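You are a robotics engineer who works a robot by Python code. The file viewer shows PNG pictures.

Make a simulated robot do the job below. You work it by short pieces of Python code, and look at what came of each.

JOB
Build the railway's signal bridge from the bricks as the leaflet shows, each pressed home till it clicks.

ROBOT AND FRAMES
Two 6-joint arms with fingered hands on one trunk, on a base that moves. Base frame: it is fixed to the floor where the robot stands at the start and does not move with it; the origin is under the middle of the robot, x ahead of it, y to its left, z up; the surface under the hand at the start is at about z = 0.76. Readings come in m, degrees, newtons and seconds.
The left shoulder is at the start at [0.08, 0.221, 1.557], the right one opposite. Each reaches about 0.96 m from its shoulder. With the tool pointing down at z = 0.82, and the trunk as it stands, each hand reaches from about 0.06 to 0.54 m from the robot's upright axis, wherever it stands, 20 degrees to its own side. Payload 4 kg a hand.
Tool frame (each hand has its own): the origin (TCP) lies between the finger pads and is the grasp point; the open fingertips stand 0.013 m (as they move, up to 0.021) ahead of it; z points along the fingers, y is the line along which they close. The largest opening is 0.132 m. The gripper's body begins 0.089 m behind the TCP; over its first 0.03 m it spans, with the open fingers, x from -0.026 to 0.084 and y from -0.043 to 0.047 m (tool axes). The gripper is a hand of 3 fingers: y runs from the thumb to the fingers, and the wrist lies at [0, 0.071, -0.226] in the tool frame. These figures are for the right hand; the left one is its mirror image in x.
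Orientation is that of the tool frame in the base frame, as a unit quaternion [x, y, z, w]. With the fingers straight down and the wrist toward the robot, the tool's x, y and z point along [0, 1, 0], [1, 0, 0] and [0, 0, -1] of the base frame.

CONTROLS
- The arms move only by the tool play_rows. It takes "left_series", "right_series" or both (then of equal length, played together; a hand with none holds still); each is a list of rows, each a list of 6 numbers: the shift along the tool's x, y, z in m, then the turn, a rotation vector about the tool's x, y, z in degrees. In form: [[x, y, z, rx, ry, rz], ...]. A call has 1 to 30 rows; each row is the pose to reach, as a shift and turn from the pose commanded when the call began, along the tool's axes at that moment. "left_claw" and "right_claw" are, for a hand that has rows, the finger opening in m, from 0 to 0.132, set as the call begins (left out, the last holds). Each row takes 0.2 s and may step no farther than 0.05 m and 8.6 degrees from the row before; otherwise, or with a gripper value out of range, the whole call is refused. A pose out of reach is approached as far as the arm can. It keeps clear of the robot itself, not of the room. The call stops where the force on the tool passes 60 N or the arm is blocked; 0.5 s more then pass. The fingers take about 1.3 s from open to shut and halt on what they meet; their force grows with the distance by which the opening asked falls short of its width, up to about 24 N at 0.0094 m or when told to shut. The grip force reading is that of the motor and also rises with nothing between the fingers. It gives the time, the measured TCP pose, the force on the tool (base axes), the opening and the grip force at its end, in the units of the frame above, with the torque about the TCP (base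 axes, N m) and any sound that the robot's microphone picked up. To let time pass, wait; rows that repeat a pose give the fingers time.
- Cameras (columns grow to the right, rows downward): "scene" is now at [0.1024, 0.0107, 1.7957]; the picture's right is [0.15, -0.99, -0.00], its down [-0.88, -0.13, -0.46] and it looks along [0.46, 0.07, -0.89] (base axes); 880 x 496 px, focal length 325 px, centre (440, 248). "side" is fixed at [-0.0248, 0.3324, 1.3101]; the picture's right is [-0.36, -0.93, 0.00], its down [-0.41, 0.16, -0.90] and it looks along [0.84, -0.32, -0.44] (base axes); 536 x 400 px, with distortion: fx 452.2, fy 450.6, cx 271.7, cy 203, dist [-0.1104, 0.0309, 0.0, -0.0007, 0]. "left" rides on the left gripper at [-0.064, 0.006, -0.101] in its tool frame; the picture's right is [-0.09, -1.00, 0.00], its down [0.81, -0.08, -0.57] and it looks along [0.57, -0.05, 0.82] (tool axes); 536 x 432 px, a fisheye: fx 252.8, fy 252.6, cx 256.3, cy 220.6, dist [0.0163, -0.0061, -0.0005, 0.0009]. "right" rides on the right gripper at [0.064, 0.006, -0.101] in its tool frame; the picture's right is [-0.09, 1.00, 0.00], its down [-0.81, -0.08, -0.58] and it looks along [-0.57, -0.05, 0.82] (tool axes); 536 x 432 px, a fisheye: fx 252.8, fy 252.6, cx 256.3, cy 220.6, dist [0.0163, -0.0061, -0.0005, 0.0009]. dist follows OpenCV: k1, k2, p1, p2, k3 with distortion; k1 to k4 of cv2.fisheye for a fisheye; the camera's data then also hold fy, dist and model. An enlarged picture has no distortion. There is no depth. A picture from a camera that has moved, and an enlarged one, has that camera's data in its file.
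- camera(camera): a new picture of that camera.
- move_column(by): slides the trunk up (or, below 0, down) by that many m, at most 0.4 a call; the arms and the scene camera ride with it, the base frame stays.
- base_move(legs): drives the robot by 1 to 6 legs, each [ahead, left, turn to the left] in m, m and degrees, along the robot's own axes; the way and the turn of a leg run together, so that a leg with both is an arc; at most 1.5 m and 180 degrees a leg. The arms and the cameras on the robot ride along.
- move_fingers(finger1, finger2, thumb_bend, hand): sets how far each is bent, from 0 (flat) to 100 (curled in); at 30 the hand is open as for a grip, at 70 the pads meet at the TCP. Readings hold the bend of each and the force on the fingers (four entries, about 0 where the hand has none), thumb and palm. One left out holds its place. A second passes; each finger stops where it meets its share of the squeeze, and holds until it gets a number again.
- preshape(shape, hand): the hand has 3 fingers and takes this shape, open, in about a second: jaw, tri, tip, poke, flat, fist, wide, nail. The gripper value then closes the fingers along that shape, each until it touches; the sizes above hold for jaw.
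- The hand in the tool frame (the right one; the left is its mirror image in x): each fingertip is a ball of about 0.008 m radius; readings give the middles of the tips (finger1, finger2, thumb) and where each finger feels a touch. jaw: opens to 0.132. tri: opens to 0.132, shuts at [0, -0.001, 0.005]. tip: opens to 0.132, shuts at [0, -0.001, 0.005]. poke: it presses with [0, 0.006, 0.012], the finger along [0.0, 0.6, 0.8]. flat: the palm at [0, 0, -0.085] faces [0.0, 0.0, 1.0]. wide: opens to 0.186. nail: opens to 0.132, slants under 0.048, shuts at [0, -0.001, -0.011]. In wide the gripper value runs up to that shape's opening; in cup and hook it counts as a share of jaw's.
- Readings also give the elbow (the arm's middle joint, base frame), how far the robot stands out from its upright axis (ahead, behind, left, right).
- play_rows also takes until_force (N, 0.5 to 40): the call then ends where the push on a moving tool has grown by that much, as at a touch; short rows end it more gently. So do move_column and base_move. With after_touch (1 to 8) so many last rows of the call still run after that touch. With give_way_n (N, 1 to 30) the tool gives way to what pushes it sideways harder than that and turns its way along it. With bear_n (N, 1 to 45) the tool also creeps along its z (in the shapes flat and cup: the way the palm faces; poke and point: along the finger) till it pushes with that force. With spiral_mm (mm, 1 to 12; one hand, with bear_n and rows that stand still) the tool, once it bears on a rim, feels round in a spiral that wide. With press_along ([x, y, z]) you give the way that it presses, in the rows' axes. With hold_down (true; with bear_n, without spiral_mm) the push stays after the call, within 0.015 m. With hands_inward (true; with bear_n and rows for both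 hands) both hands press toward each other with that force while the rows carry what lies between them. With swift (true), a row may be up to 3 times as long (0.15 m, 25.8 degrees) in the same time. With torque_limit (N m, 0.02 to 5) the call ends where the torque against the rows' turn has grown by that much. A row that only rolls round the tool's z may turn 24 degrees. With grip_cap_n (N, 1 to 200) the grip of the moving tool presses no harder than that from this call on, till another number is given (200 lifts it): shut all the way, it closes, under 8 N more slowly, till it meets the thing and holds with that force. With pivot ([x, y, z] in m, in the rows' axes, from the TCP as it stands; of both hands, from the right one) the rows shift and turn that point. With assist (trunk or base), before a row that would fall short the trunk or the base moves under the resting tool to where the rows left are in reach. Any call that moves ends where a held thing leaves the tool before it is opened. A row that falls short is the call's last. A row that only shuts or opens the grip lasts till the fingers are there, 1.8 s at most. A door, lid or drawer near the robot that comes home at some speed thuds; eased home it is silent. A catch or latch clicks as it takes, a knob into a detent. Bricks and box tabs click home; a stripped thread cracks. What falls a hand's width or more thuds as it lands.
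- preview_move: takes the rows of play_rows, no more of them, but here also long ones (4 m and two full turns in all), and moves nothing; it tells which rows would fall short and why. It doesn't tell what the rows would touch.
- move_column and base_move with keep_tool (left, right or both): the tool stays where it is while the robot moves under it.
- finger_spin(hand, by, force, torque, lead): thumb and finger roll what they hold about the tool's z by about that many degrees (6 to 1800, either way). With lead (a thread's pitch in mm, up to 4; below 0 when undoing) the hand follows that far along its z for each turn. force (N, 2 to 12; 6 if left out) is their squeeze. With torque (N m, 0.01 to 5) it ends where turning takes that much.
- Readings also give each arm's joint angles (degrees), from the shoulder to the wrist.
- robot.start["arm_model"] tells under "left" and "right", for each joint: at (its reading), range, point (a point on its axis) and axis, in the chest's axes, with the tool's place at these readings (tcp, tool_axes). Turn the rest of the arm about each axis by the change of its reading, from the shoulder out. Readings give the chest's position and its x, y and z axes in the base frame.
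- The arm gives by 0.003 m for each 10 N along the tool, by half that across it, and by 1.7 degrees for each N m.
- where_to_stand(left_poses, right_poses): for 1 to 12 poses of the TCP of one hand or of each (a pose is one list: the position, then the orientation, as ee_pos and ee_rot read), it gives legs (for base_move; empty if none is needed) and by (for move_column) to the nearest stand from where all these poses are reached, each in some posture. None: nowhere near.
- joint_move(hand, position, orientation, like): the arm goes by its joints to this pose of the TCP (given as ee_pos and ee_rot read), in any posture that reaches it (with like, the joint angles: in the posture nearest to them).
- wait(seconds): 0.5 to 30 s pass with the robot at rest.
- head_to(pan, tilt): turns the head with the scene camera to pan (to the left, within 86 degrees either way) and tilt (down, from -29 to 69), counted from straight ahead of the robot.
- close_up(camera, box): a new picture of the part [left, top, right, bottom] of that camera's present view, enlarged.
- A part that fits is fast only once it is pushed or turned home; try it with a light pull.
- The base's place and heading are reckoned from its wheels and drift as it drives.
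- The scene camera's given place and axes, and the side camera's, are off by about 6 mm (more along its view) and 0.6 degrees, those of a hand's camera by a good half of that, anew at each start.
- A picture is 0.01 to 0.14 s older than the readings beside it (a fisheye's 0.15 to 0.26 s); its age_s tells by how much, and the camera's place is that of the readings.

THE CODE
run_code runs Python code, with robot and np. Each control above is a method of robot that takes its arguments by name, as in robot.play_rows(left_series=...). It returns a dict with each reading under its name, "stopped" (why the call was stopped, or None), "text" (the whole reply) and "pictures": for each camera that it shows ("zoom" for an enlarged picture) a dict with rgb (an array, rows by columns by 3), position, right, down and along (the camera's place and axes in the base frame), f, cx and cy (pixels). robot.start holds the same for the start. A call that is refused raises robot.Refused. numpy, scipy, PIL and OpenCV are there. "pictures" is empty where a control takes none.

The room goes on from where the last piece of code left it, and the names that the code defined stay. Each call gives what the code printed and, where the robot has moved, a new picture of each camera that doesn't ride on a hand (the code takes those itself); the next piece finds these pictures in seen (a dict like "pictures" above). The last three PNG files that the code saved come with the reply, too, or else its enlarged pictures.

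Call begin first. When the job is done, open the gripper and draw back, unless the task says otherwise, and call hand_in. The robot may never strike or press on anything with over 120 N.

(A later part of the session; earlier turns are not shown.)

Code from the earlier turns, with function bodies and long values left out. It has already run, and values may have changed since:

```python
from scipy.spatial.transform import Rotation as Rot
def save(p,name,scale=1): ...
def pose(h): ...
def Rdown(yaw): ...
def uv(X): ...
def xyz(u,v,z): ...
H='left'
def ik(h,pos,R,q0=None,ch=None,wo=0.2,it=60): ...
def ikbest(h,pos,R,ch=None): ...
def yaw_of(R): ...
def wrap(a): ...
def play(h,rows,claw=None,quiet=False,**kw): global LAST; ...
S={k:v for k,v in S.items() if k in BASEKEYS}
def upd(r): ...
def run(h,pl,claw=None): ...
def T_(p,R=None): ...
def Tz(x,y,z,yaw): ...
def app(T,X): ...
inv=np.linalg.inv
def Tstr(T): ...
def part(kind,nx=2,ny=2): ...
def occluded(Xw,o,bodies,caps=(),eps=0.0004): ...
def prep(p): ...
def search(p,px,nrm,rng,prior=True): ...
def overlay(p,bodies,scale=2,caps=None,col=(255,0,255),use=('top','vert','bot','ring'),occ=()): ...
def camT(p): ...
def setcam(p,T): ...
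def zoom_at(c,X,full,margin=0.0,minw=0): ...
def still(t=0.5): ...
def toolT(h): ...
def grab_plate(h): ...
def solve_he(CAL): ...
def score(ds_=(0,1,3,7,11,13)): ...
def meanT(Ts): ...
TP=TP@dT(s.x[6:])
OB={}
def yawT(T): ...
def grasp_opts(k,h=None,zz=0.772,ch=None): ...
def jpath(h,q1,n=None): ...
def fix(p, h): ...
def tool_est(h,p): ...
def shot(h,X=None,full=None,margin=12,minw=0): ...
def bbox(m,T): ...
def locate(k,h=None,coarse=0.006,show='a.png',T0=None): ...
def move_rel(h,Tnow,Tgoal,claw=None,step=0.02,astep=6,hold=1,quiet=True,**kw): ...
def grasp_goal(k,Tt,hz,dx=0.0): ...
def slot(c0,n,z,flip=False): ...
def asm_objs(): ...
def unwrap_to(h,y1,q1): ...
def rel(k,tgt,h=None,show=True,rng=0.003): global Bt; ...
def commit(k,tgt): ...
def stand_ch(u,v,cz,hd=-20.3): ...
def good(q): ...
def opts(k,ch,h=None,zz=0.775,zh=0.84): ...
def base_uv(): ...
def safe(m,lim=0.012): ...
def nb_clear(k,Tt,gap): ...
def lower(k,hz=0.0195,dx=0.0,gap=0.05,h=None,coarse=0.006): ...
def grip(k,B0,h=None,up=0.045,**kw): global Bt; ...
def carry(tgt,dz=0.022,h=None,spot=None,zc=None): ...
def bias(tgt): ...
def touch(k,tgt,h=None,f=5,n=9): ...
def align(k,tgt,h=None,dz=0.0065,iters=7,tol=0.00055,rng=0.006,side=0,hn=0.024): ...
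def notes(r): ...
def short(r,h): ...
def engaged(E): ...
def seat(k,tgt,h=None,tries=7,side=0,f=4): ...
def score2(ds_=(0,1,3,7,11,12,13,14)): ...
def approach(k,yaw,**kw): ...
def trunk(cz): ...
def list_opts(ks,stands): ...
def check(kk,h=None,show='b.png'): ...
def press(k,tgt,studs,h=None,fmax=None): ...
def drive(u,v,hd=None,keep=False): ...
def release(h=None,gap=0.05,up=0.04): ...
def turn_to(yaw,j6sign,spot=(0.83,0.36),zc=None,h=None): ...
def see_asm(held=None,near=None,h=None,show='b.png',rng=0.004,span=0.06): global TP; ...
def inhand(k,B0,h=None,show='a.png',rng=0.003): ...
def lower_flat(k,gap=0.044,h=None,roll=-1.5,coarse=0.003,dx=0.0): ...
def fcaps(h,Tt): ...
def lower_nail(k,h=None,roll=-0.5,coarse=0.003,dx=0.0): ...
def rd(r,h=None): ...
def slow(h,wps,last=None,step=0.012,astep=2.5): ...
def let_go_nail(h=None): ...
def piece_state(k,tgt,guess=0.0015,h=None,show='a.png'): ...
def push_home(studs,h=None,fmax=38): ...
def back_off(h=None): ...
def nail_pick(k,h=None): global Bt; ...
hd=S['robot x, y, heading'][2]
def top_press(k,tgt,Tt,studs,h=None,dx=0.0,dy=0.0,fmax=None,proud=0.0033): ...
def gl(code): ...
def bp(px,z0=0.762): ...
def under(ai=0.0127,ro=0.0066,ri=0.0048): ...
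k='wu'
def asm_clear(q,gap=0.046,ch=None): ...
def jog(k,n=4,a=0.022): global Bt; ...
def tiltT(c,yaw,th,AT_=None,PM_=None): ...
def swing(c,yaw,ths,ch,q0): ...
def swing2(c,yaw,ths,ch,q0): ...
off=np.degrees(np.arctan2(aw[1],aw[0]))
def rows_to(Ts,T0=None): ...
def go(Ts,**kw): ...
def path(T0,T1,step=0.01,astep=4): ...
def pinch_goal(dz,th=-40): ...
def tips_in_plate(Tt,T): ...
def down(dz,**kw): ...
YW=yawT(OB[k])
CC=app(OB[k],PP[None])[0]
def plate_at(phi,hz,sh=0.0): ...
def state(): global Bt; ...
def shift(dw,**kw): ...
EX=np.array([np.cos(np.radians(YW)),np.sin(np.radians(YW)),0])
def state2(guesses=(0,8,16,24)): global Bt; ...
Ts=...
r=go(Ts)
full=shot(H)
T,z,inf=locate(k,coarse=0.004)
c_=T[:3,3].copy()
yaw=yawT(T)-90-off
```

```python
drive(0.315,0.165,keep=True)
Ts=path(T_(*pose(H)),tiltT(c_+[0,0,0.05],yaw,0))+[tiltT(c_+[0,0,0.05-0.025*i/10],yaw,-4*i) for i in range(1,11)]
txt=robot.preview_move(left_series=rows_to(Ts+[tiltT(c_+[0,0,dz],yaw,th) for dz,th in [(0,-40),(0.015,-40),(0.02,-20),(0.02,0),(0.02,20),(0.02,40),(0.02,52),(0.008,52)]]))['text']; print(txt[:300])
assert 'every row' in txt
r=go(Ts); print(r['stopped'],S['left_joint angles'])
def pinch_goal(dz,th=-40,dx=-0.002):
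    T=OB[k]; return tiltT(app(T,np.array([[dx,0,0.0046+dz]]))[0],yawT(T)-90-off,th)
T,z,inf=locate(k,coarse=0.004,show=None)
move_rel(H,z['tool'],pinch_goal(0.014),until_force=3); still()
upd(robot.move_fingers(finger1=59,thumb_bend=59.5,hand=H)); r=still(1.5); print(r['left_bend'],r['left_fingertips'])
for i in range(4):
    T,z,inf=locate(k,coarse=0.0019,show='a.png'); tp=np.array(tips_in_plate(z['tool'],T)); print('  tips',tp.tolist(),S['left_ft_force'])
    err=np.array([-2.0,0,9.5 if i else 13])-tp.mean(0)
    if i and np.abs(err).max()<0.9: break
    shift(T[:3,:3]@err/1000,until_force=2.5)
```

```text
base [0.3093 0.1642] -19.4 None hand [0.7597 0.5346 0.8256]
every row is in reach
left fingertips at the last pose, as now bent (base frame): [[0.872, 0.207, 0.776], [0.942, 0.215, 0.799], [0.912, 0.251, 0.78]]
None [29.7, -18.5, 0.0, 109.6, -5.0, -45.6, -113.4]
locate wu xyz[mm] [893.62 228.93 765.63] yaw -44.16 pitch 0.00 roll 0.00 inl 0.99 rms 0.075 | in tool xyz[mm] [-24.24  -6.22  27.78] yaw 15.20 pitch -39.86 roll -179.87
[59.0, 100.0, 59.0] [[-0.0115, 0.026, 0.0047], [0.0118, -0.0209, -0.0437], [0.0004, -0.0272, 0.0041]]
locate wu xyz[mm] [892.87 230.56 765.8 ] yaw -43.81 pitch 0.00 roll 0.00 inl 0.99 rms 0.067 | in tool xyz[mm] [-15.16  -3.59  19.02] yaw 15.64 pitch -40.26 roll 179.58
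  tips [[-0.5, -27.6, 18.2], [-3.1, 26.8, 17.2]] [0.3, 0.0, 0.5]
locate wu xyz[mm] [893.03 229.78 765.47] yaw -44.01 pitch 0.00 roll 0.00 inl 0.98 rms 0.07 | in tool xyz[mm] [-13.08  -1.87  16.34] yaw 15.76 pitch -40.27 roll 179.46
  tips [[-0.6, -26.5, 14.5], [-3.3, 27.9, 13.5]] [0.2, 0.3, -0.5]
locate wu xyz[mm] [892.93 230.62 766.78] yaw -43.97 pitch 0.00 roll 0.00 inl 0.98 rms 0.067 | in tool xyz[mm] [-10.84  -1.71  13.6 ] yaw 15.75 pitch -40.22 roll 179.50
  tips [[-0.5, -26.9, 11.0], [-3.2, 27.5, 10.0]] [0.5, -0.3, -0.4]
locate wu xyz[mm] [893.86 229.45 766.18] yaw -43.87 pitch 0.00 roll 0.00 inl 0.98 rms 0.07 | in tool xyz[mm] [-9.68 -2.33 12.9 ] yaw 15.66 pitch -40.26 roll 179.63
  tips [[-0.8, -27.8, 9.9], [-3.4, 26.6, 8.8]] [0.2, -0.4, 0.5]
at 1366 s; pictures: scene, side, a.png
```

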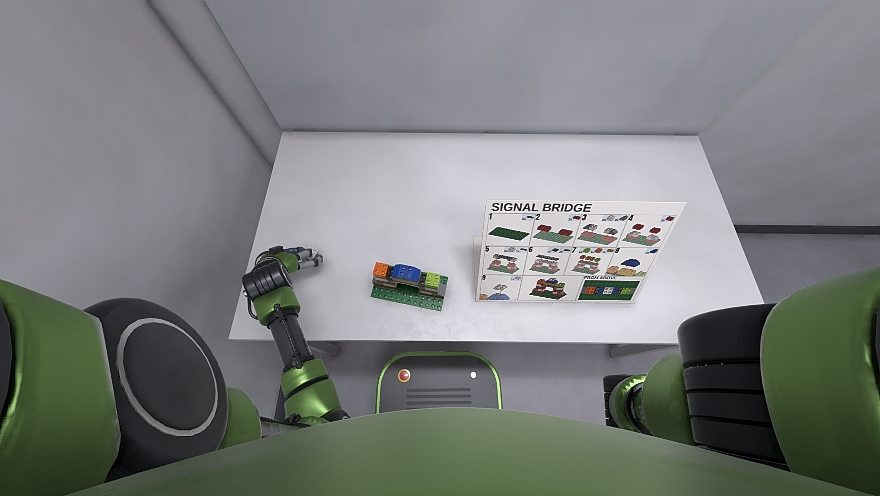

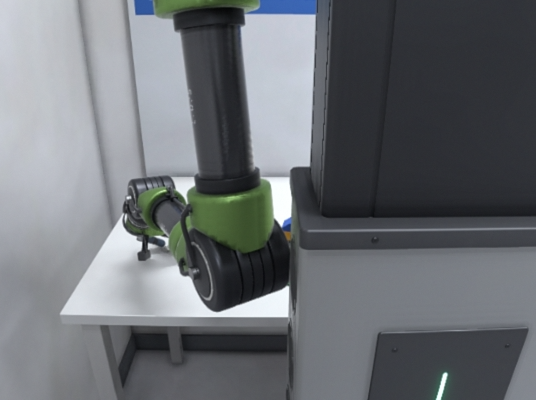

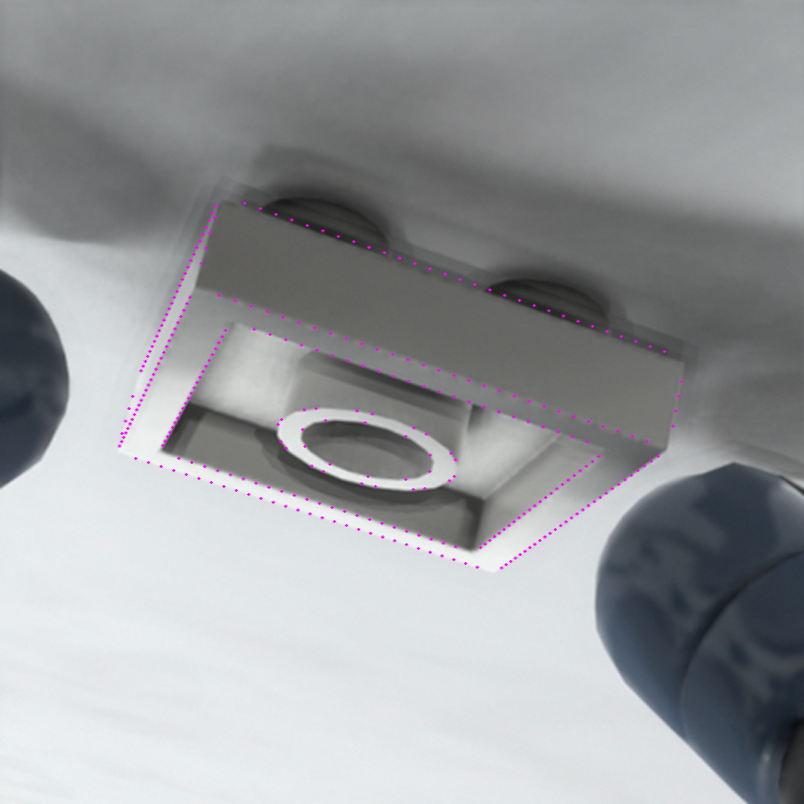

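```python
dn=pose(H)[1].inv().apply([0,0,-1.])
r=play(H,[[0]*6]*12,bear_n=5.5,press_along=list(map(float,dn))); r=still(); rd(r)
T,z,inf=locate(k,coarse=0.0019,show=None); print('  tips',tips_in_plate(z['tool'],T)); B0=inv(z['tool'])@T
r=upd(robot.move_fingers(finger1=68,thumb_bend=68,hand=H)); r=still(1.5); rd(r); print(r['left_bend'])
Bt,inf=inhand(k,B0,show='a.png'); print('  tips',tips_in_plate(np.eye(4),Bt))
down(-0.006); r=still(); rd(r)
Bt,inf=inhand(k,Bt,show='c.png'); print('  tips',tips_in_plate(np.eye(4),Bt))
```

```text
left t=1369.0 pos [0.8925 0.2304 0.7787] yaw -121.91 F [0.1, 0.1, 4.8] gap 0.0391 grip 2.9 stopped: None
  F [0.6, 1.8, 5.3] ff [0.0, 0.1, 0.0, 0.0, 5.3, 0.0] tips [[-0.0115, 0.026, 0.0047], [0.0118, -0.0209, -0.0437], [0.0001, -0.0257, 0.0038]] touch [None, None, [-0.0056, -0.0285, 0.015]]
locate wu xyz[mm] [893.11 229.97 767.6 ] yaw -43.95 pitch 0.00 roll 0.00 inl 0.97 rms 0.072 | in tool xyz[mm] [-8.13 -0.51 10.81] yaw 15.71 pitch -40.38 roll 179.07
  tips [[-1.0, -26.5, 6.8], [-3.7, 26.4, 6.5]]
  F [-0.6, 1.4, 6.7] ff [1.6, 0.1, 0.0, 0.0, 7.9, 0.0] tips [[-0.0127, 0.0188, 0.0054], [0.0118, -0.0209, -0.0437], [-0.0003, -0.0265, 0.0066]] touch [[-0.0107, 0.0119, 0.0071], None, [-0.0046, -0.0267, 0.0137]]
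[63.0, 100.0, 62.0]
in hand xyz[mm] [-7.78 -2.9  11.43] yaw 17.66 pitch -40.45 roll 177.83 inl 0.91 rms 0.08 sd [0.44 0.13 0.17 0.26 0.18 0.32]
  tips [[-2.5, -22.4, 5.0], [-3.2, 24.6, 4.6]]
  F [0.6, 0.1, 0.1] ff [0.8, 0.0, 0.0, 0.1, 0.8, 0.0] tips [[-0.0125, 0.0197, 0.0065], [0.0118, -0.0209, -0.0437], [-0.0004, -0.0265, 0.0058]] touch [[-0.0103, 0.012, 0.0068], None, [-0.0029, -0.019, 0.0069]]
in hand xyz[mm] [-7.94 -3.65 12.38] yaw 16.94 pitch -41.13 roll 177.83 inl 0.94 rms 0.065 sd [0.4  0.11 0.16 0.25 0.17 0.29]
  tips [[-2.0, -23.9, 5.1], [-3.9, 23.8, 6.2]]
at 1375 s; pictures: scene, side, a.png, c.png
```

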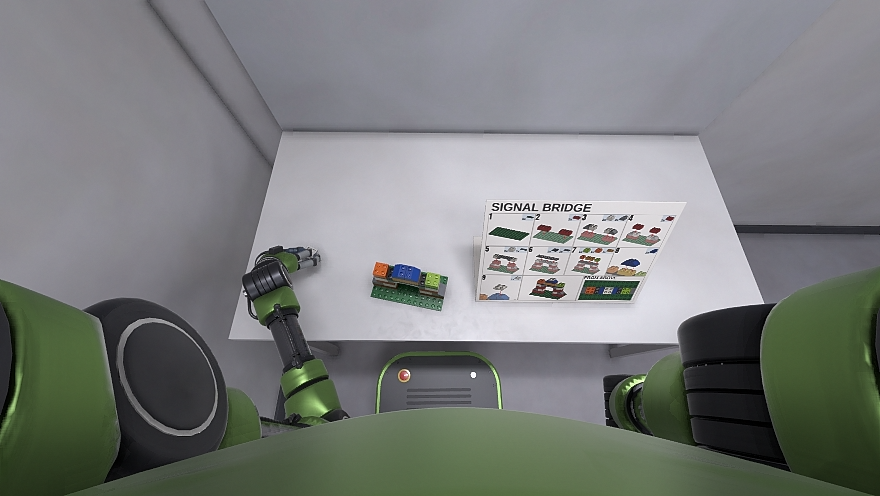

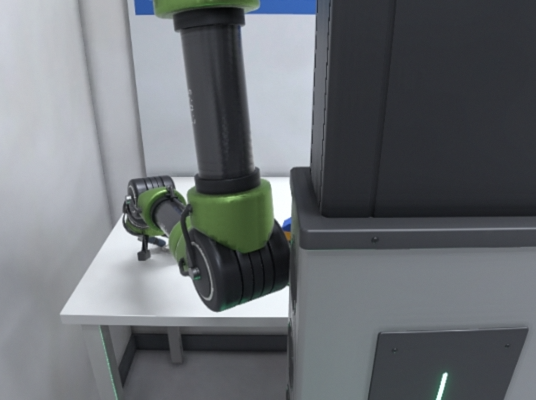

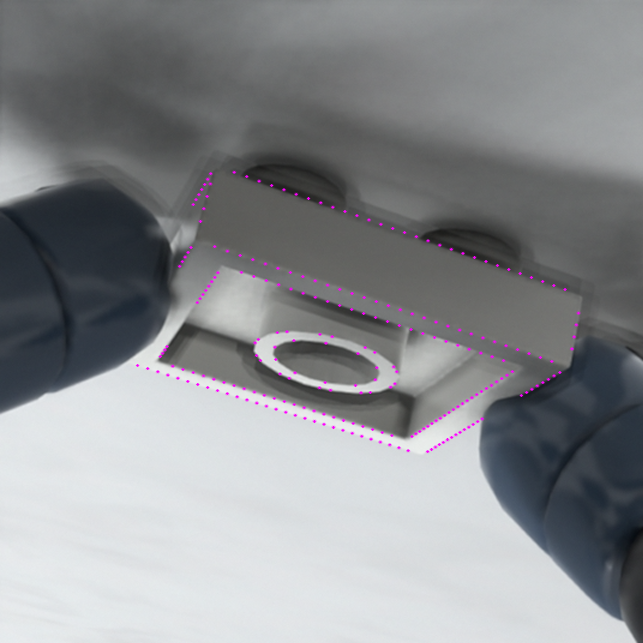

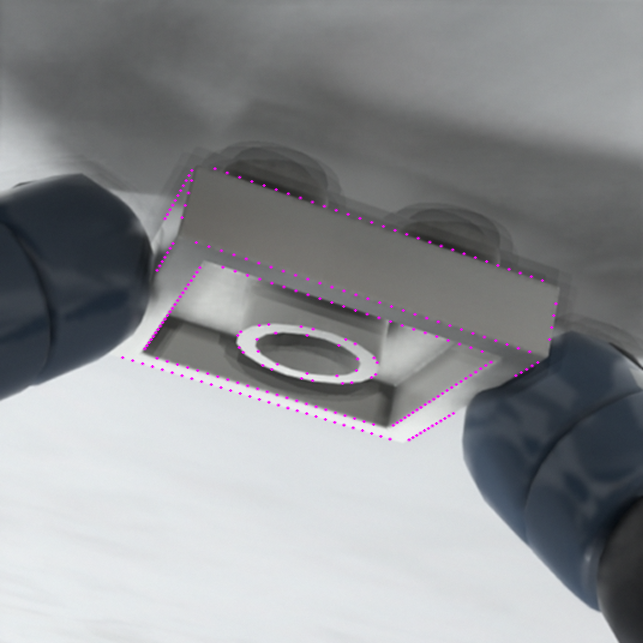

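```python
PP=np.array([-0.003,0,0.0055]); Tt=shot(H)['tool']; W=Tt@Bt; YW=yawT(W); CC=app(W,PP[None])[0]; EX=np.array([np.cos(np.radians(YW)),np.sin(np.radians(YW)),0])
Ts=[plate_at(0,0.017)@inv(Bt)]+[plate_at(3*i,0.019+0.006*min(1,i/8))@inv(Bt) for i in range(1,16)]
txt=robot.preview_move(left_series=rows_to(Ts+[plate_at(p_,0.024)@inv(Bt) for p_ in (60,75,91)]+[plate_at(91,0.018)@inv(Bt)]))['text']; print(txt[:300])
assert 'every row' in txt
r=go(Ts); print(r['stopped']); Tt,W,phi,low=state2((0,))
assert S['left_finger forces'][0]>0.4
q=np.array(S['left_joint angles'],float)
for p_ in (60,75,90):
    T=plate_at(p_,0.019)@inv(Bt); q,e=ik(H,T[:3,3],Rot.from_matrix(T[:3,:3]),q); ac=asm_clear(q,0.03); print(p_,np.round(q).astype(int).tolist(),'%.4f'%e,ac); assert ac[0]>0.03
r=go([plate_at(p_,0.024)@inv(Bt) for p_ in np.arange(48,90.1,3.0)]); print(r['stopped']); Tt,W,phi,low=state2((0,))
```

```text
every row is in reach
left fingertips at the last pose, as now bent (base frame): [[0.876, 0.216, 0.777], [0.941, 0.213, 0.801], [0.911, 0.249, 0.779]]
None
  phi 44.3 axis tilt -0.4 lowest corner 7.8 mm inl 0.94 tips [[-2.1, -23.9, 5.1], [-3.9, 23.8, 6.5]] ff [0.9, 0.0, 0.0, 0.1, 0.9, 0.1] [-0.3, -0.8, 0.4]
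60 [3, 8, 0, 82, -50, -93, -113] 0.0000 (0.09, 'orange', 'fore')
75 [1, 17, 0, 65, -57, -98, -114] 0.0000 (0.079, 'orange', 'fore')
90 [-1, 29, 0, 38, -62, -101, -111] 0.0000 (0.083, 'orange', 'fore')
None
  phi 89.1 axis tilt -0.1 lowest corner 4.8 mm inl 0.92 tips [[-2.3, -24.0, 5.2], [-4.1, 23.7, 6.5]] ff [0.8, 0.1, 0.0, 0.0, 0.8, 0.0] [0.4, -0.5, 1.1]
at 1383 s; pictures: scene, side, c.png
```

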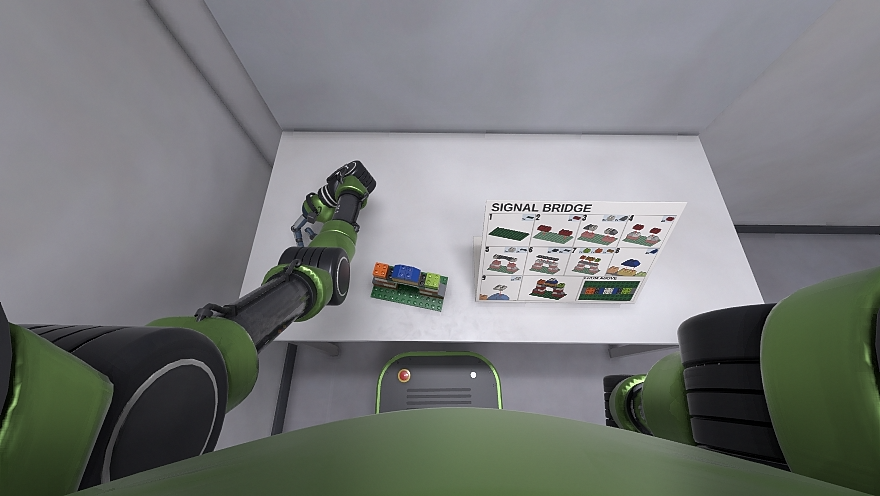

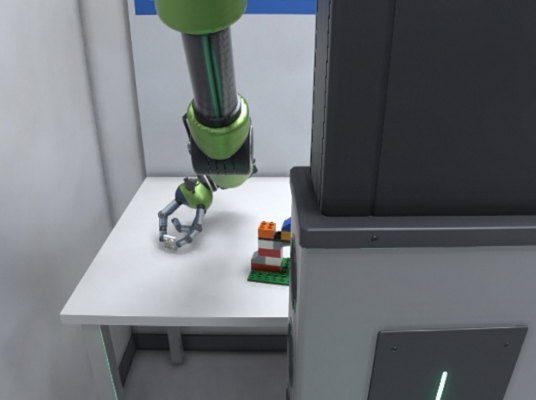

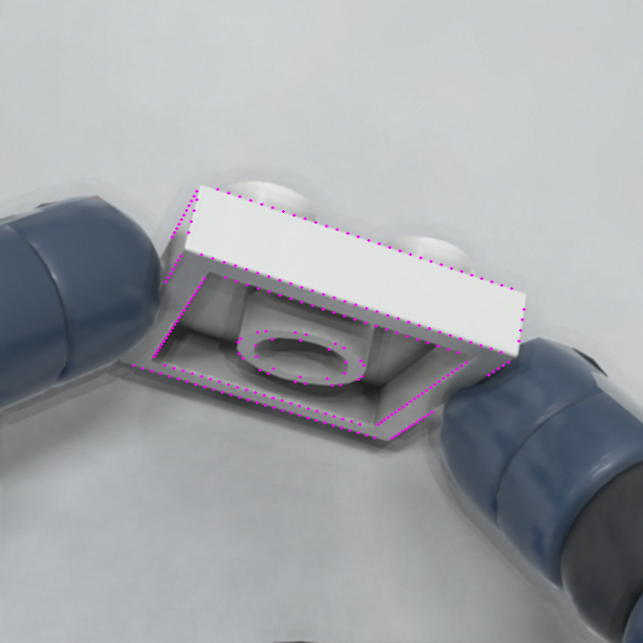

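```python
T1=plate_at(90.7,0.0205)@inv(Bt); r=go(path(shot(H)['tool'],T1,step=0.0015) if False else [T_(*pose(H))@inv(shot(H)['tool'])@T1]*2); Tt,W,phi,low=state2((0,))
for i in range(3):
    if low<0.0: break
    shift([0,0,-low-0.0003],until_force=2); Tt,W,phi,low=state2((0,4,-4))
```

```text
phi 90.9 axis tilt 0.1 lowest corner 1.7 mm inl 0.92 tips [[-2.4, -24.0, 5.2], [-4.1, 23.7, 6.5]] ff [0.8, 0.0, 0.1, 0.0, 0.8, 0.0] [-0.3, -0.9, 0.6]
  phi 90.9 axis tilt 0.1 lowest corner 1.3 mm inl 0.94 tips [[-2.4, -24.0, 5.2], [-4.1, 23.7, 6.5]] ff [0.8, 0.0, 0.0, 0.1, 0.9, 0.0] [-0.1, 0.3, -0.9]
  phi 91.1 axis tilt -0.0 lowest corner -0.2 mm inl 0.94 tips [[-2.0, -22.0, 4.9], [-4.2, 23.7, 6.5]] ff [0.8, 0.0, 0.0, 0.0, 0.7, 0.1] [-0.2, 0.1, 0.0]
at 1388 s; pictures: scene, side, c.png
```

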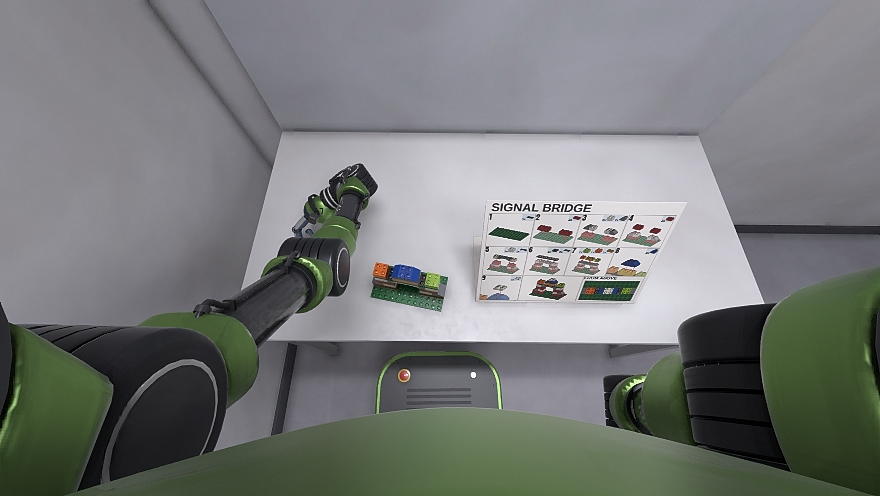

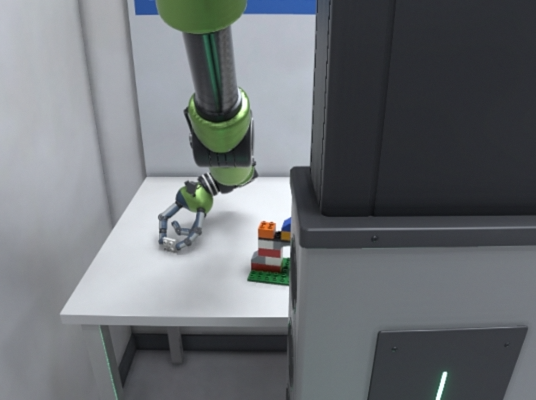

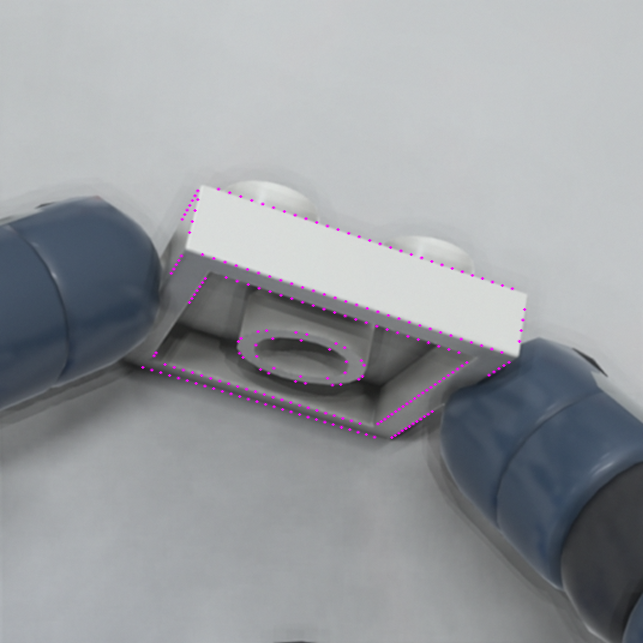

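```python
shift([0,0,-0.0009]); Tt,W,phi,low=state2((0,4,-4))
r=upd(robot.move_fingers(finger1=54,thumb_bend=54,hand=H)); r=still(1.5); print(r['left_bend'])
Tt,W,phi,low=state2((0,4,-4))
r=robot.close_up(camera='side',box=[130,200,220,267]); save(r['pictures']['zoom']['rgb'],'b.png')
```

```text
phi 90.5 axis tilt -0.1 lowest corner -0.3 mm inl 0.92 tips [[-0.4, -22.4, 5.1], [-2.6, 23.3, 7.9]] ff [0.6, 0.1, 0.0, 0.1, 0.7, 0.1] [0.6, -0.1, -0.2]
[54.0, 100.0, 54.0]
  phi 89.8 axis tilt -0.2 lowest corner -0.3 mm inl 0.96 tips [[1.4, -38.0, 7.6], [-5.0, 31.7, 9.5]] ff [0.1, 0.1, 0.1, 0.0, 0.0, 0.0] [0.2, -1.0, 0.9]
at 1391 s; pictures: scene, side, c.png, b.png
```

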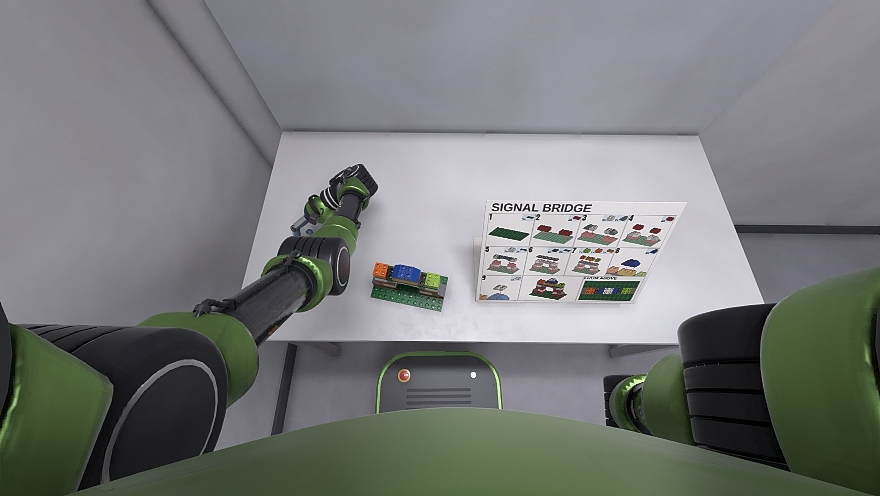

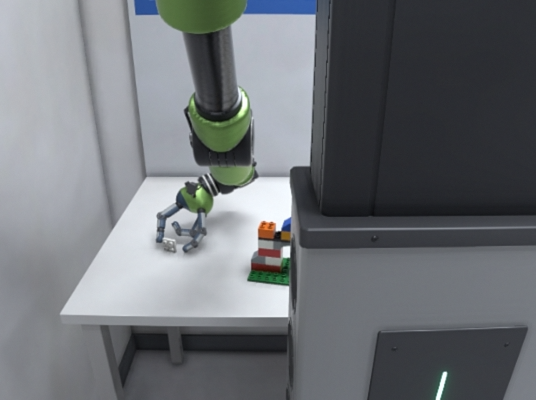

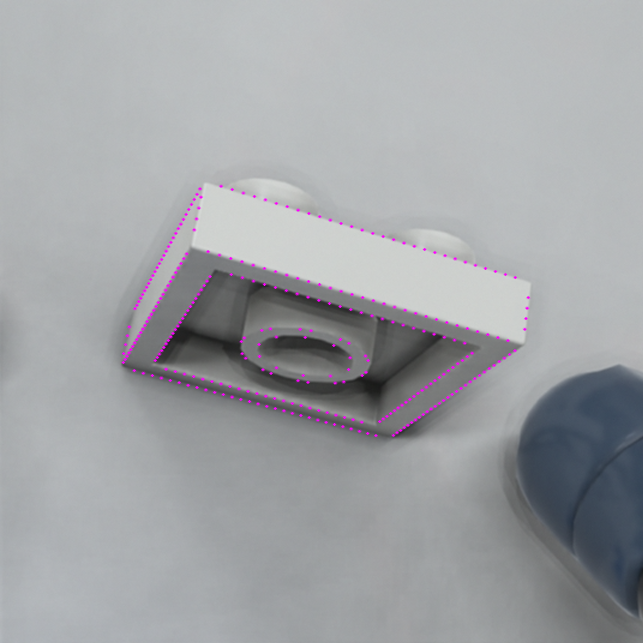

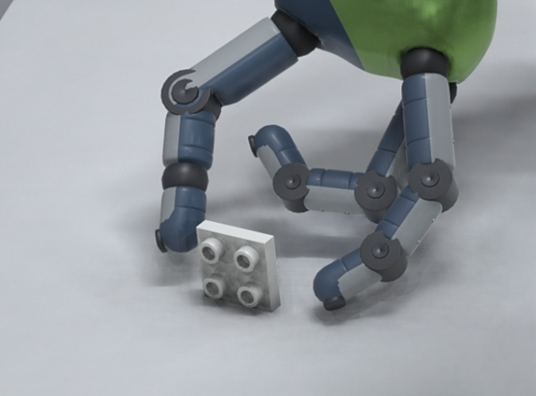

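```python
WS=W.copy(); top=app(WS,np.array([[0,0,0.]]))[0]; print(top)
shift([0,0,0.04])
c_=np.r_[top[:2],0.7615+0.062]; yaw=YW-90-off
Ts=path(T_(*pose(H)),tiltT(c_,yaw,46),step=0.01)+[tiltT(c_,yaw,46-4.6*i) for i in range(1,11)]
r=go(Ts); print(r['stopped'])
th=np.array(S['left_fingertips'][2]); Rv=Rdown(YW-90)
def thumb_at(s,hz): return T_(np.r_[top[:2],0.7615+hz]+EX*s-Rv.apply(th),Rv)
r=go(path(T_(*pose(H)),thumb_at(-0.026,0.062)))
r=go(path(T_(*pose(H)),thumb_at(-0.026,0.0275),step=0.005),until_force=3); print(r['stopped'])
save(shot(H)['rgb'],'a.png')
r=robot.close_up(camera='side',box=[125,195,225,270]); save(r['pictures']['zoom']['rgb'],'b.png')
```

```text
[0.8894 0.2379 0.777 ]
None
None
at 1405 s; pictures: scene, side, a.png, b.png
```

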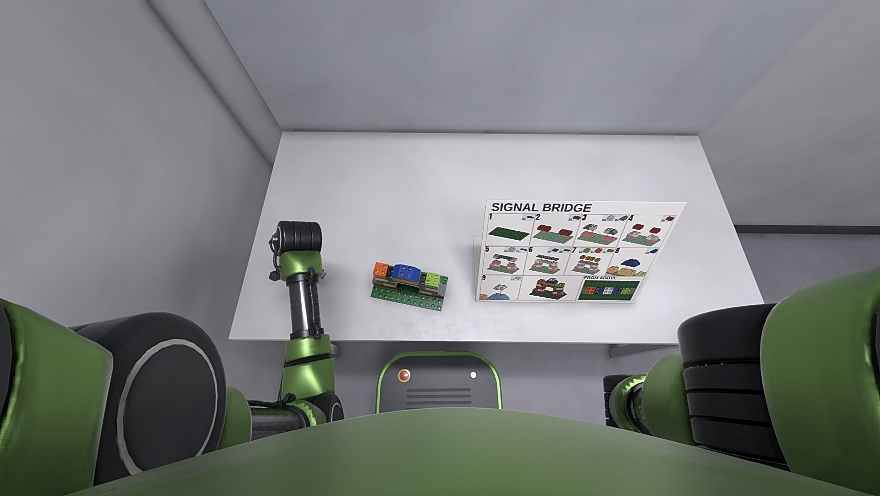

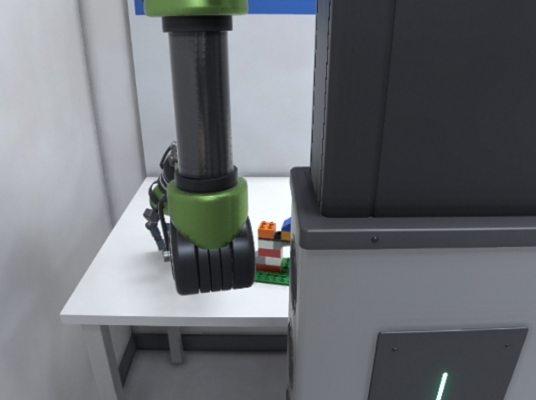

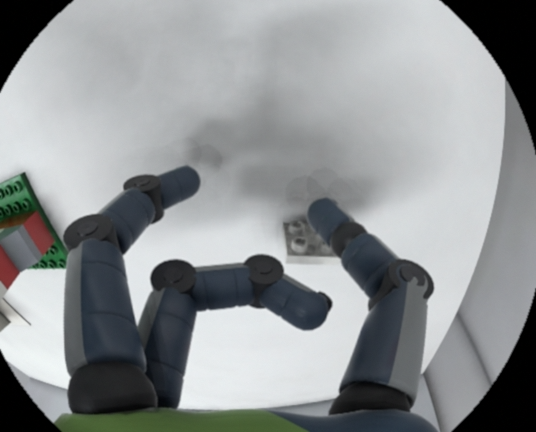

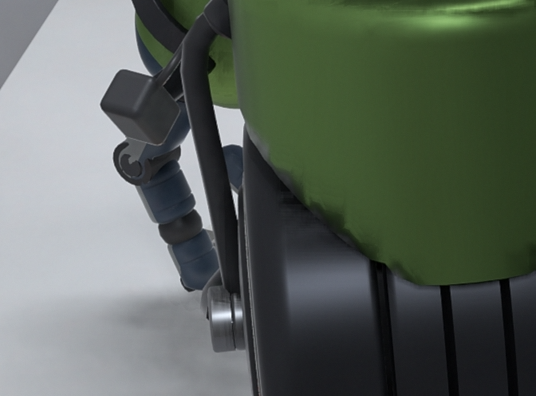

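```python
r=go(path(T_(*pose(H)),thumb_at(-0.001,0.0275),step=0.001),until_force=3); print(r['stopped'])
shift([0,0,0.03])
full=shot(H); save(full['rgb'],'a.png')
```

```text
None
at 1416 s; pictures: scene, side, a.png
```

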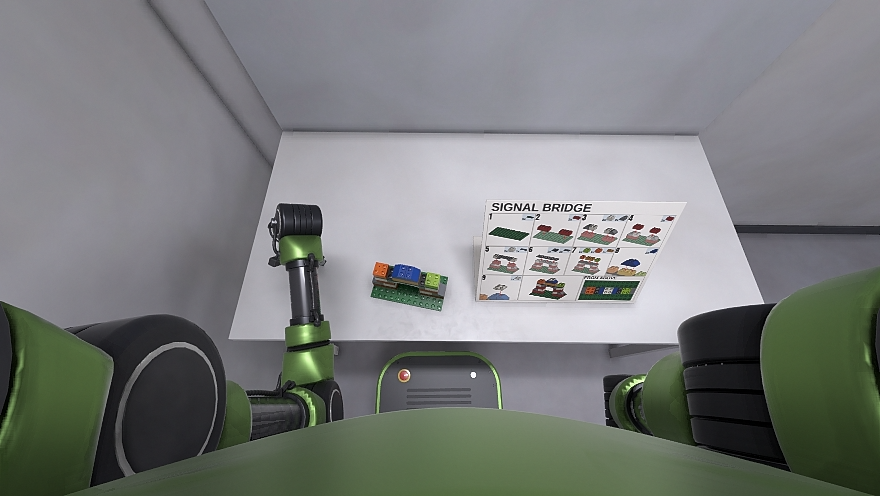

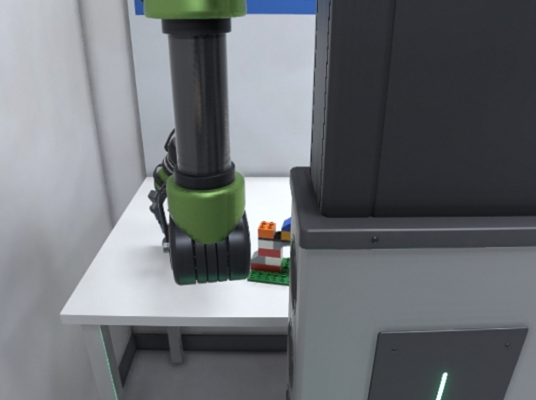

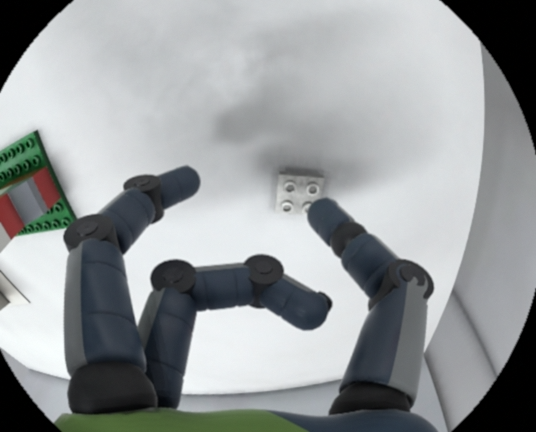

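```python
Tt=full['tool']; c_=bp((300,194),0.768); OB.pop('wu'); k='wp'; OB[k]=Tz(c_[0],c_[1],0.7615,YW); print(uv(c_))
shift([0,0,0.03])
trunk(1.47); drive(0.32,0.28,keep=True)
upd(robot.preshape(shape='nail',hand=H)); still(3.0); play(H,[[0]*6]*4,claw=0.042,grip_cap_n=200); r=still(1.5); print(r['left_bend'],r['left_fingertips'],r['left_shape'])
pl=approach(k,YW-90,zh=0.815,zc=0.84); run(H,pl); still()
T,z,inf=locate(k,coarse=0.006)
```

```text
[0.7615 0.534  0.768 ]
chest [0.3497, 0.0404, 1.4669] hand [0.8655 0.2143 0.8534] right [ 0.1848 -0.669   1.0623] None
base [0.3197 0.278 ] -18.9 None hand [0.7308 0.5106 0.8535]
left t=1433.7 pos [0.8652 0.2148 0.8535] yaw -134.67 F [-0.5, -0.5, 0.3] gap 0.0419 grip 0.1 stopped: None
[61.0, 61.0, 48.0] [[-0.0117, 0.0288, -0.0115], [0.0124, 0.0288, -0.0115], [0.0003, -0.031, -0.0109]] nail
plan n=4 tilt 0 dqmax 5 end err 0.0000 q [-7, -5, 0, 93, -39, -77, -103] {'leaf': (0.321, 'fore'), 'wall': (0.261, 'wrist'), 'back': (0.374, 'wrist'), 'struct': (0.114, 'finger'), 'table': (0.04, 'finger')}
dyaw -0 safe True
left t=1436.6 pos [0.9015 0.2267 0.8145] yaw -134.67 F [-0.1, -0.1, -0.1] gap 0.0418 grip 0.1 stopped: None
locate wp xyz[mm] [902.48 226.68 761.3 ] yaw -43.32 pitch 0.00 roll 0.00 inl 0.95 rms 0.059 | in tool xyz[mm] [ 0.69  0.57 52.52] yaw -1.28 pitch -0.30 roll -179.82
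at 1437 s; pictures: scene, side, a.png
```

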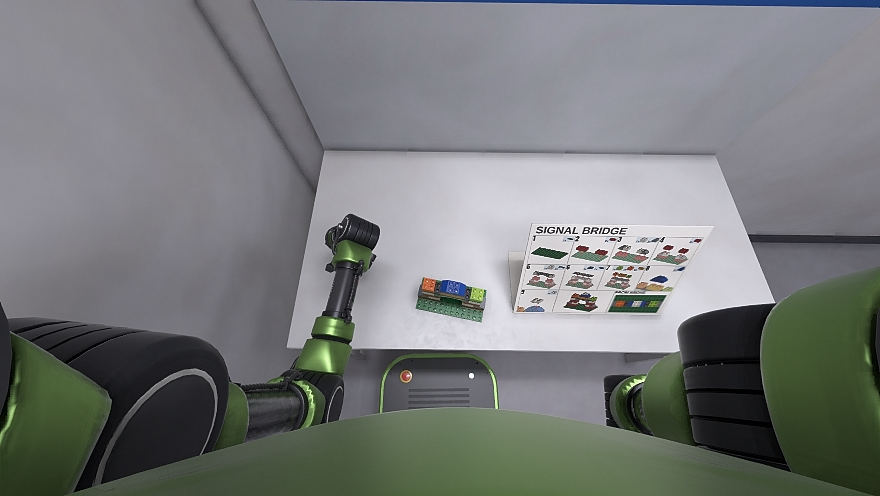

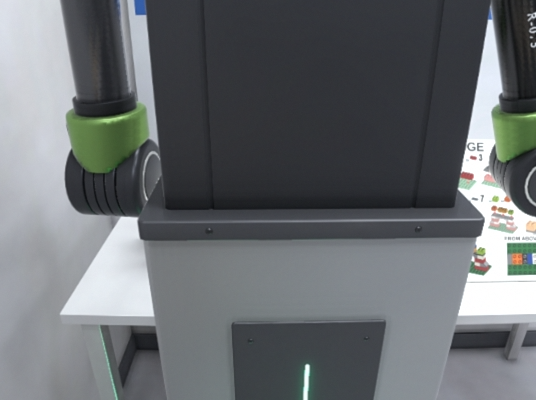

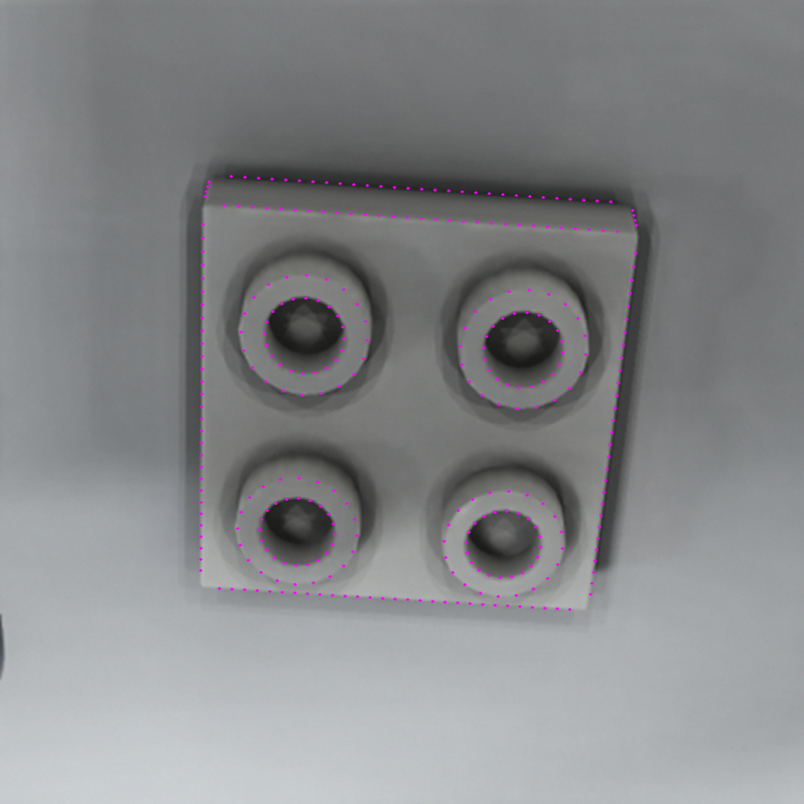

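```python
B0=lower_nail(k,roll=1.6)
print(Tstr(B0))
nail_pick(k)
```

```text
locate wp xyz[mm] [902.45 226.76 761.56] yaw -43.31 pitch 0.00 roll 0.00 inl 0.96 rms 0.063 | in tool xyz[mm] [ 0.61  0.53 52.26] yaw -1.28 pitch -0.30 roll -179.82
locate wp xyz[mm] [902.06 226.75 761.61] yaw -43.31 pitch 0.00 roll 0.00 inl 0.96 rms 0.064 | in tool xyz[mm] [-0.6  -0.53 15.16] yaw -0.16 pitch 0.15 roll 178.42
locate wp xyz[mm] [902.84 225.1  761.26] yaw -43.30 pitch 0.00 roll 0.00 inl 0.97 rms 0.058 | in tool xyz[mm] [ 0.95 -0.06  2.66] yaw -0.17 pitch 0.08 roll 178.41
left t=1441.9 pos [0.9009 0.2257 0.7576] yaw -133.54 F [0.1, 0.5, 3.0] gap 0.0422 grip 0.0 stopped: None
[-2.0, -0.4, 3.4] [1.7, 1.4, 0.0, 0.0, 0.0, 0.0] [[-0.0117, 0.0288, -0.0115], [0.0124, 0.0288, -0.0115], [-0.0002, -0.0299, -0.0115]] [[-0.0113, 0.0253, -0.0031], [0.0123, 0.025, -0.0029], None]
locate wp xyz[mm] [901.89 225.39 761.74] yaw -43.25 pitch 0.00 roll 0.00 inl 0.95 rms 0.061 | in tool xyz[mm] [ 1.21  0.05 -3.82] yaw -0.21 pitch 0.06 roll 178.56
xyz[mm] [ 1.21  0.05 -3.82] yaw -0.21 pitch 0.06 roll 178.56
  F [-0.3, -1.4, 6.4] ff [0.7, 4.3, 0.0, 0.0, 1.0, 0.1] tips [[-0.0117, 0.0272, -0.0107], [0.0118, 0.0272, -0.0107], [0.0005, -0.0282, -0.0127]] touch [[-0.012, 0.0225, -0.0032], [0.0112, 0.0238, -0.0032], [-0.0013, -0.028, -0.0012]]
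locate wp xyz[mm] [903.2  224.99 762.2 ] yaw -43.30 pitch 0.00 roll 0.00 inl 0.94 rms 0.054 | in tool xyz[mm] [ 1.08 -0.01 -4.26] yaw -0.17 pitch -0.03 roll 178.41
left t=1448.1 pos [0.9021 0.2256 0.7572] yaw -133.32 F [-0.8, 0.3, 7.3] gap 0.0266 grip 5.1 stopped: None
  F [-1.9, 0.0, 7.7] ff [3.5, 3.8, 0.1, 0.0, 7.1, 0.0] tips [[-0.012, 0.0208, -0.0106], [0.0121, 0.0212, -0.011], [0.0004, -0.0219, -0.0128]] touch [[-0.0108, 0.0157, -0.0081], [0.0116, 0.0169, -0.0074], [-0.0001, -0.0161, -0.0078]]
shut xyz[mm] [ 1.36 -0.19 -4.11] yaw 1.03 pitch 0.39 roll 178.13 0.96
left t=1449.5 pos [0.9002 0.2264 0.7622] yaw -133.54 F [0.1, 0.2, 0.6] gap 0.0235 grip 4.6 stopped: None
  F [-0.1, 0.6, -0.1] ff [1.5, 0.9, 0.0, 0.0, 2.4, 0.0] tips [[-0.0123, 0.0194, -0.0111], [0.0117, 0.019, -0.0114], [-0.0009, -0.0184, -0.0132]] touch [[-0.0102, 0.0132, -0.0036], [0.0144, 0.0139, -0.0043], [-0.0012, -0.0165, -0.0038]]
in hand xyz[mm] [ 1.66 -1.24  0.15] yaw 0.82 pitch 0.51 roll 177.19 inl 0.95 rms 0.095 sd [0.21 0.14 0.29 0.71 0.4  0.4 ]
left t=1450.6 pos [0.9005 0.2254 0.7667] yaw -133.43 F [-0.7, -1.1, 0.3] gap 0.0235 grip 5.0 stopped: None
  F [-0.6, -0.6, -0.3] ff [1.4, 0.8, 0.0, 0.0, 2.4, 0.1] tips [[-0.0123, 0.0194, -0.0111], [0.0117, 0.019, -0.0114], [-0.0009, -0.0184, -0.0132]] touch [[-0.0106, 0.0145, -0.0035], [0.0141, 0.0137, -0.004], [0.0, -0.0176, -0.0036]]
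in hand xyz[mm] [ 1.48 -1.28  0.11] yaw 0.48 pitch -0.90 roll 177.57 inl 0.89 rms 0.095 sd [0.22 0.14 0.29 0.75 0.42 0.44]
at 1451 s; pictures: scene, side, b.png, a.png, c.png
```

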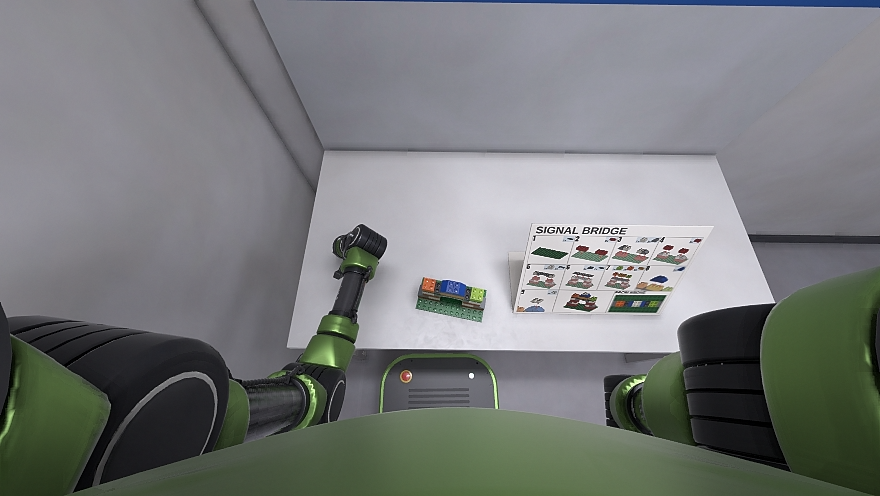

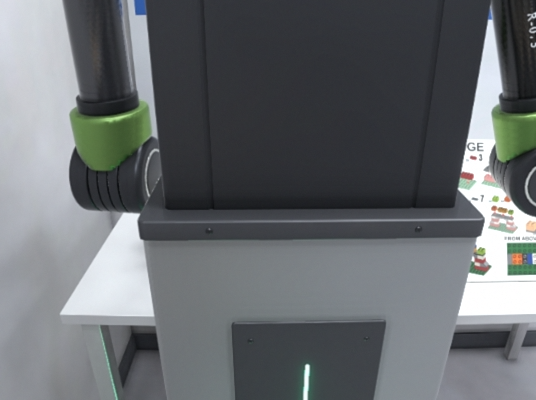

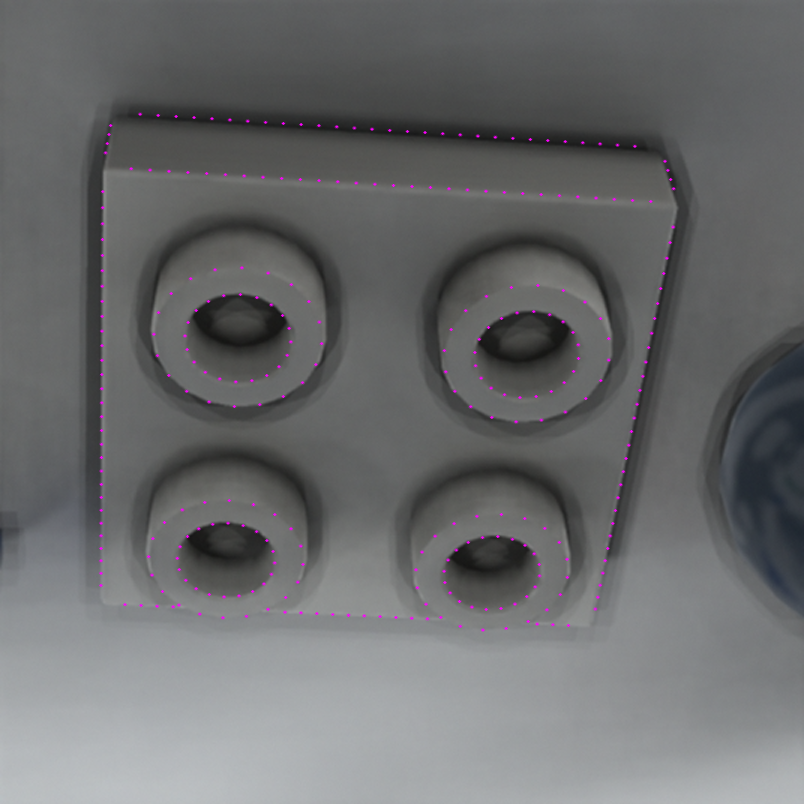

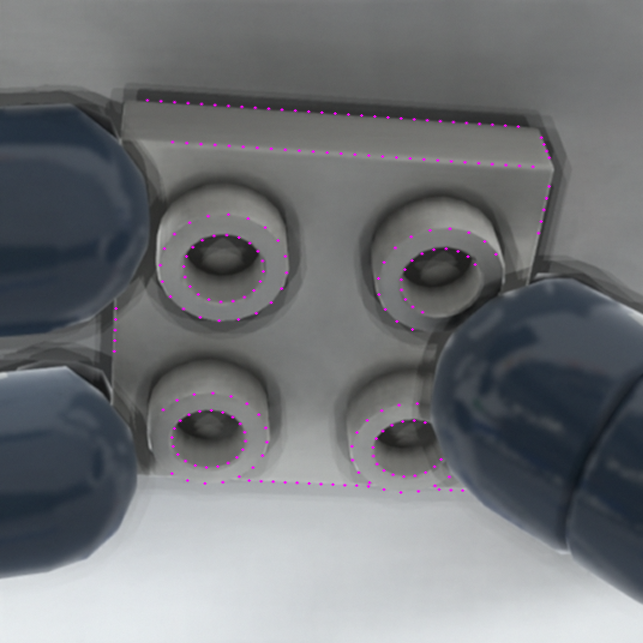

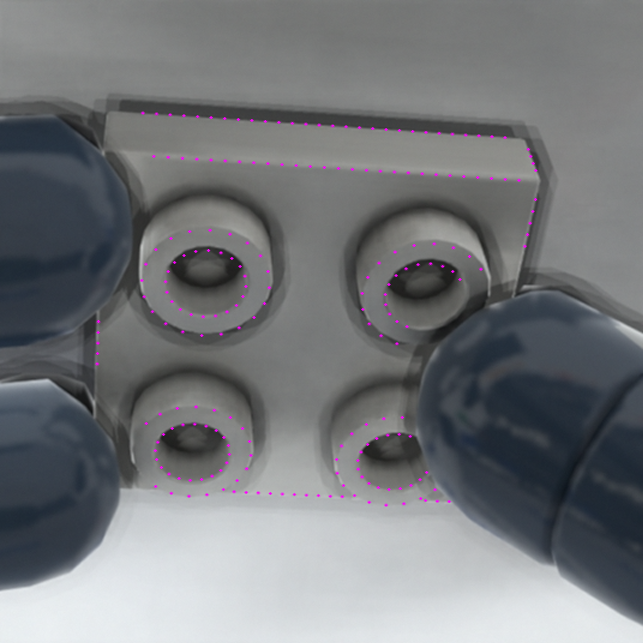

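```python
play(H,[[0,0,-0.004,0,0,0]]*2,quiet=True); still()
jog(k,6)
assert Bt[2,3]<0.002 and S['left_finger_gap']>0.021
dy=wrap(yawT(TP)-90-yaw_of(pose(H)[1])); print(dy)
pl,m=slow(H,[(xyz(0.78,0.42,0.782),dy*0.6),(xyz(0.78,0.28,0.785),dy*0.4)])
print(min(asm_clear(x[2],0.03) for x in pl)); assert min(asm_clear(x[2],0.03) for x in pl)[0]>0.025
run(H,pl); r=still(); rd(r)
Bt,inf=inhand(k,Bt,show=None)
jog(k,4)
```

```text
left t=1457.4 pos [0.9011 0.2269 0.7717] yaw -133.43 F [-0.3, 0.5, 0.1] gap 0.0235 grip 4.7 stopped: None
  F [-0.2, -0.8, -0.2] ff [1.6, 0.9, 0.0, 0.0, 2.4, 0.0] tips [[-0.0123, 0.0194, -0.0111], [0.0117, 0.019, -0.0114], [-0.0009, -0.0184, -0.0132]] touch [[-0.0104, 0.0141, -0.0039], [0.0141, 0.0143, -0.0036], [-0.0009, -0.0172, -0.0038]]
in hand xyz[mm] [ 1.59 -1.31  0.23] yaw 0.55 pitch -0.53 roll 177.47 inl 0.96 rms 0.099 sd [0.21 0.13 0.27 0.71 0.39 0.41]
-78.07457377386584
plan n=32 tilt 0 dqmax 2 end err 0.0000 q [-35, 2, 0, 81, -20, -46, -148] {'leaf': (0.15, 'wrist'), 'wall': (0.266, 'wrist'), 'back': (0.354, 'finger'), 'struct': (0.021, 'wrist'), 'table': (-0.003, 'finger')}
(0.021, 'base', 'finger')
Traceback (most recent call last):
  File "code195", line 7, in <module>
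    print(min(asm_clear(x[2],0.03) for x in pl)); assert min(asm_clear(x[2],0.03) for x in pl)[0]>0.025
                                                         ^^^^^^^^^^^^^^^^^^^^^^^^^^^^^^^^^^^^^^^^^^^^^^
AssertionError
at 1458 s; pictures: scene, side, c.png
```

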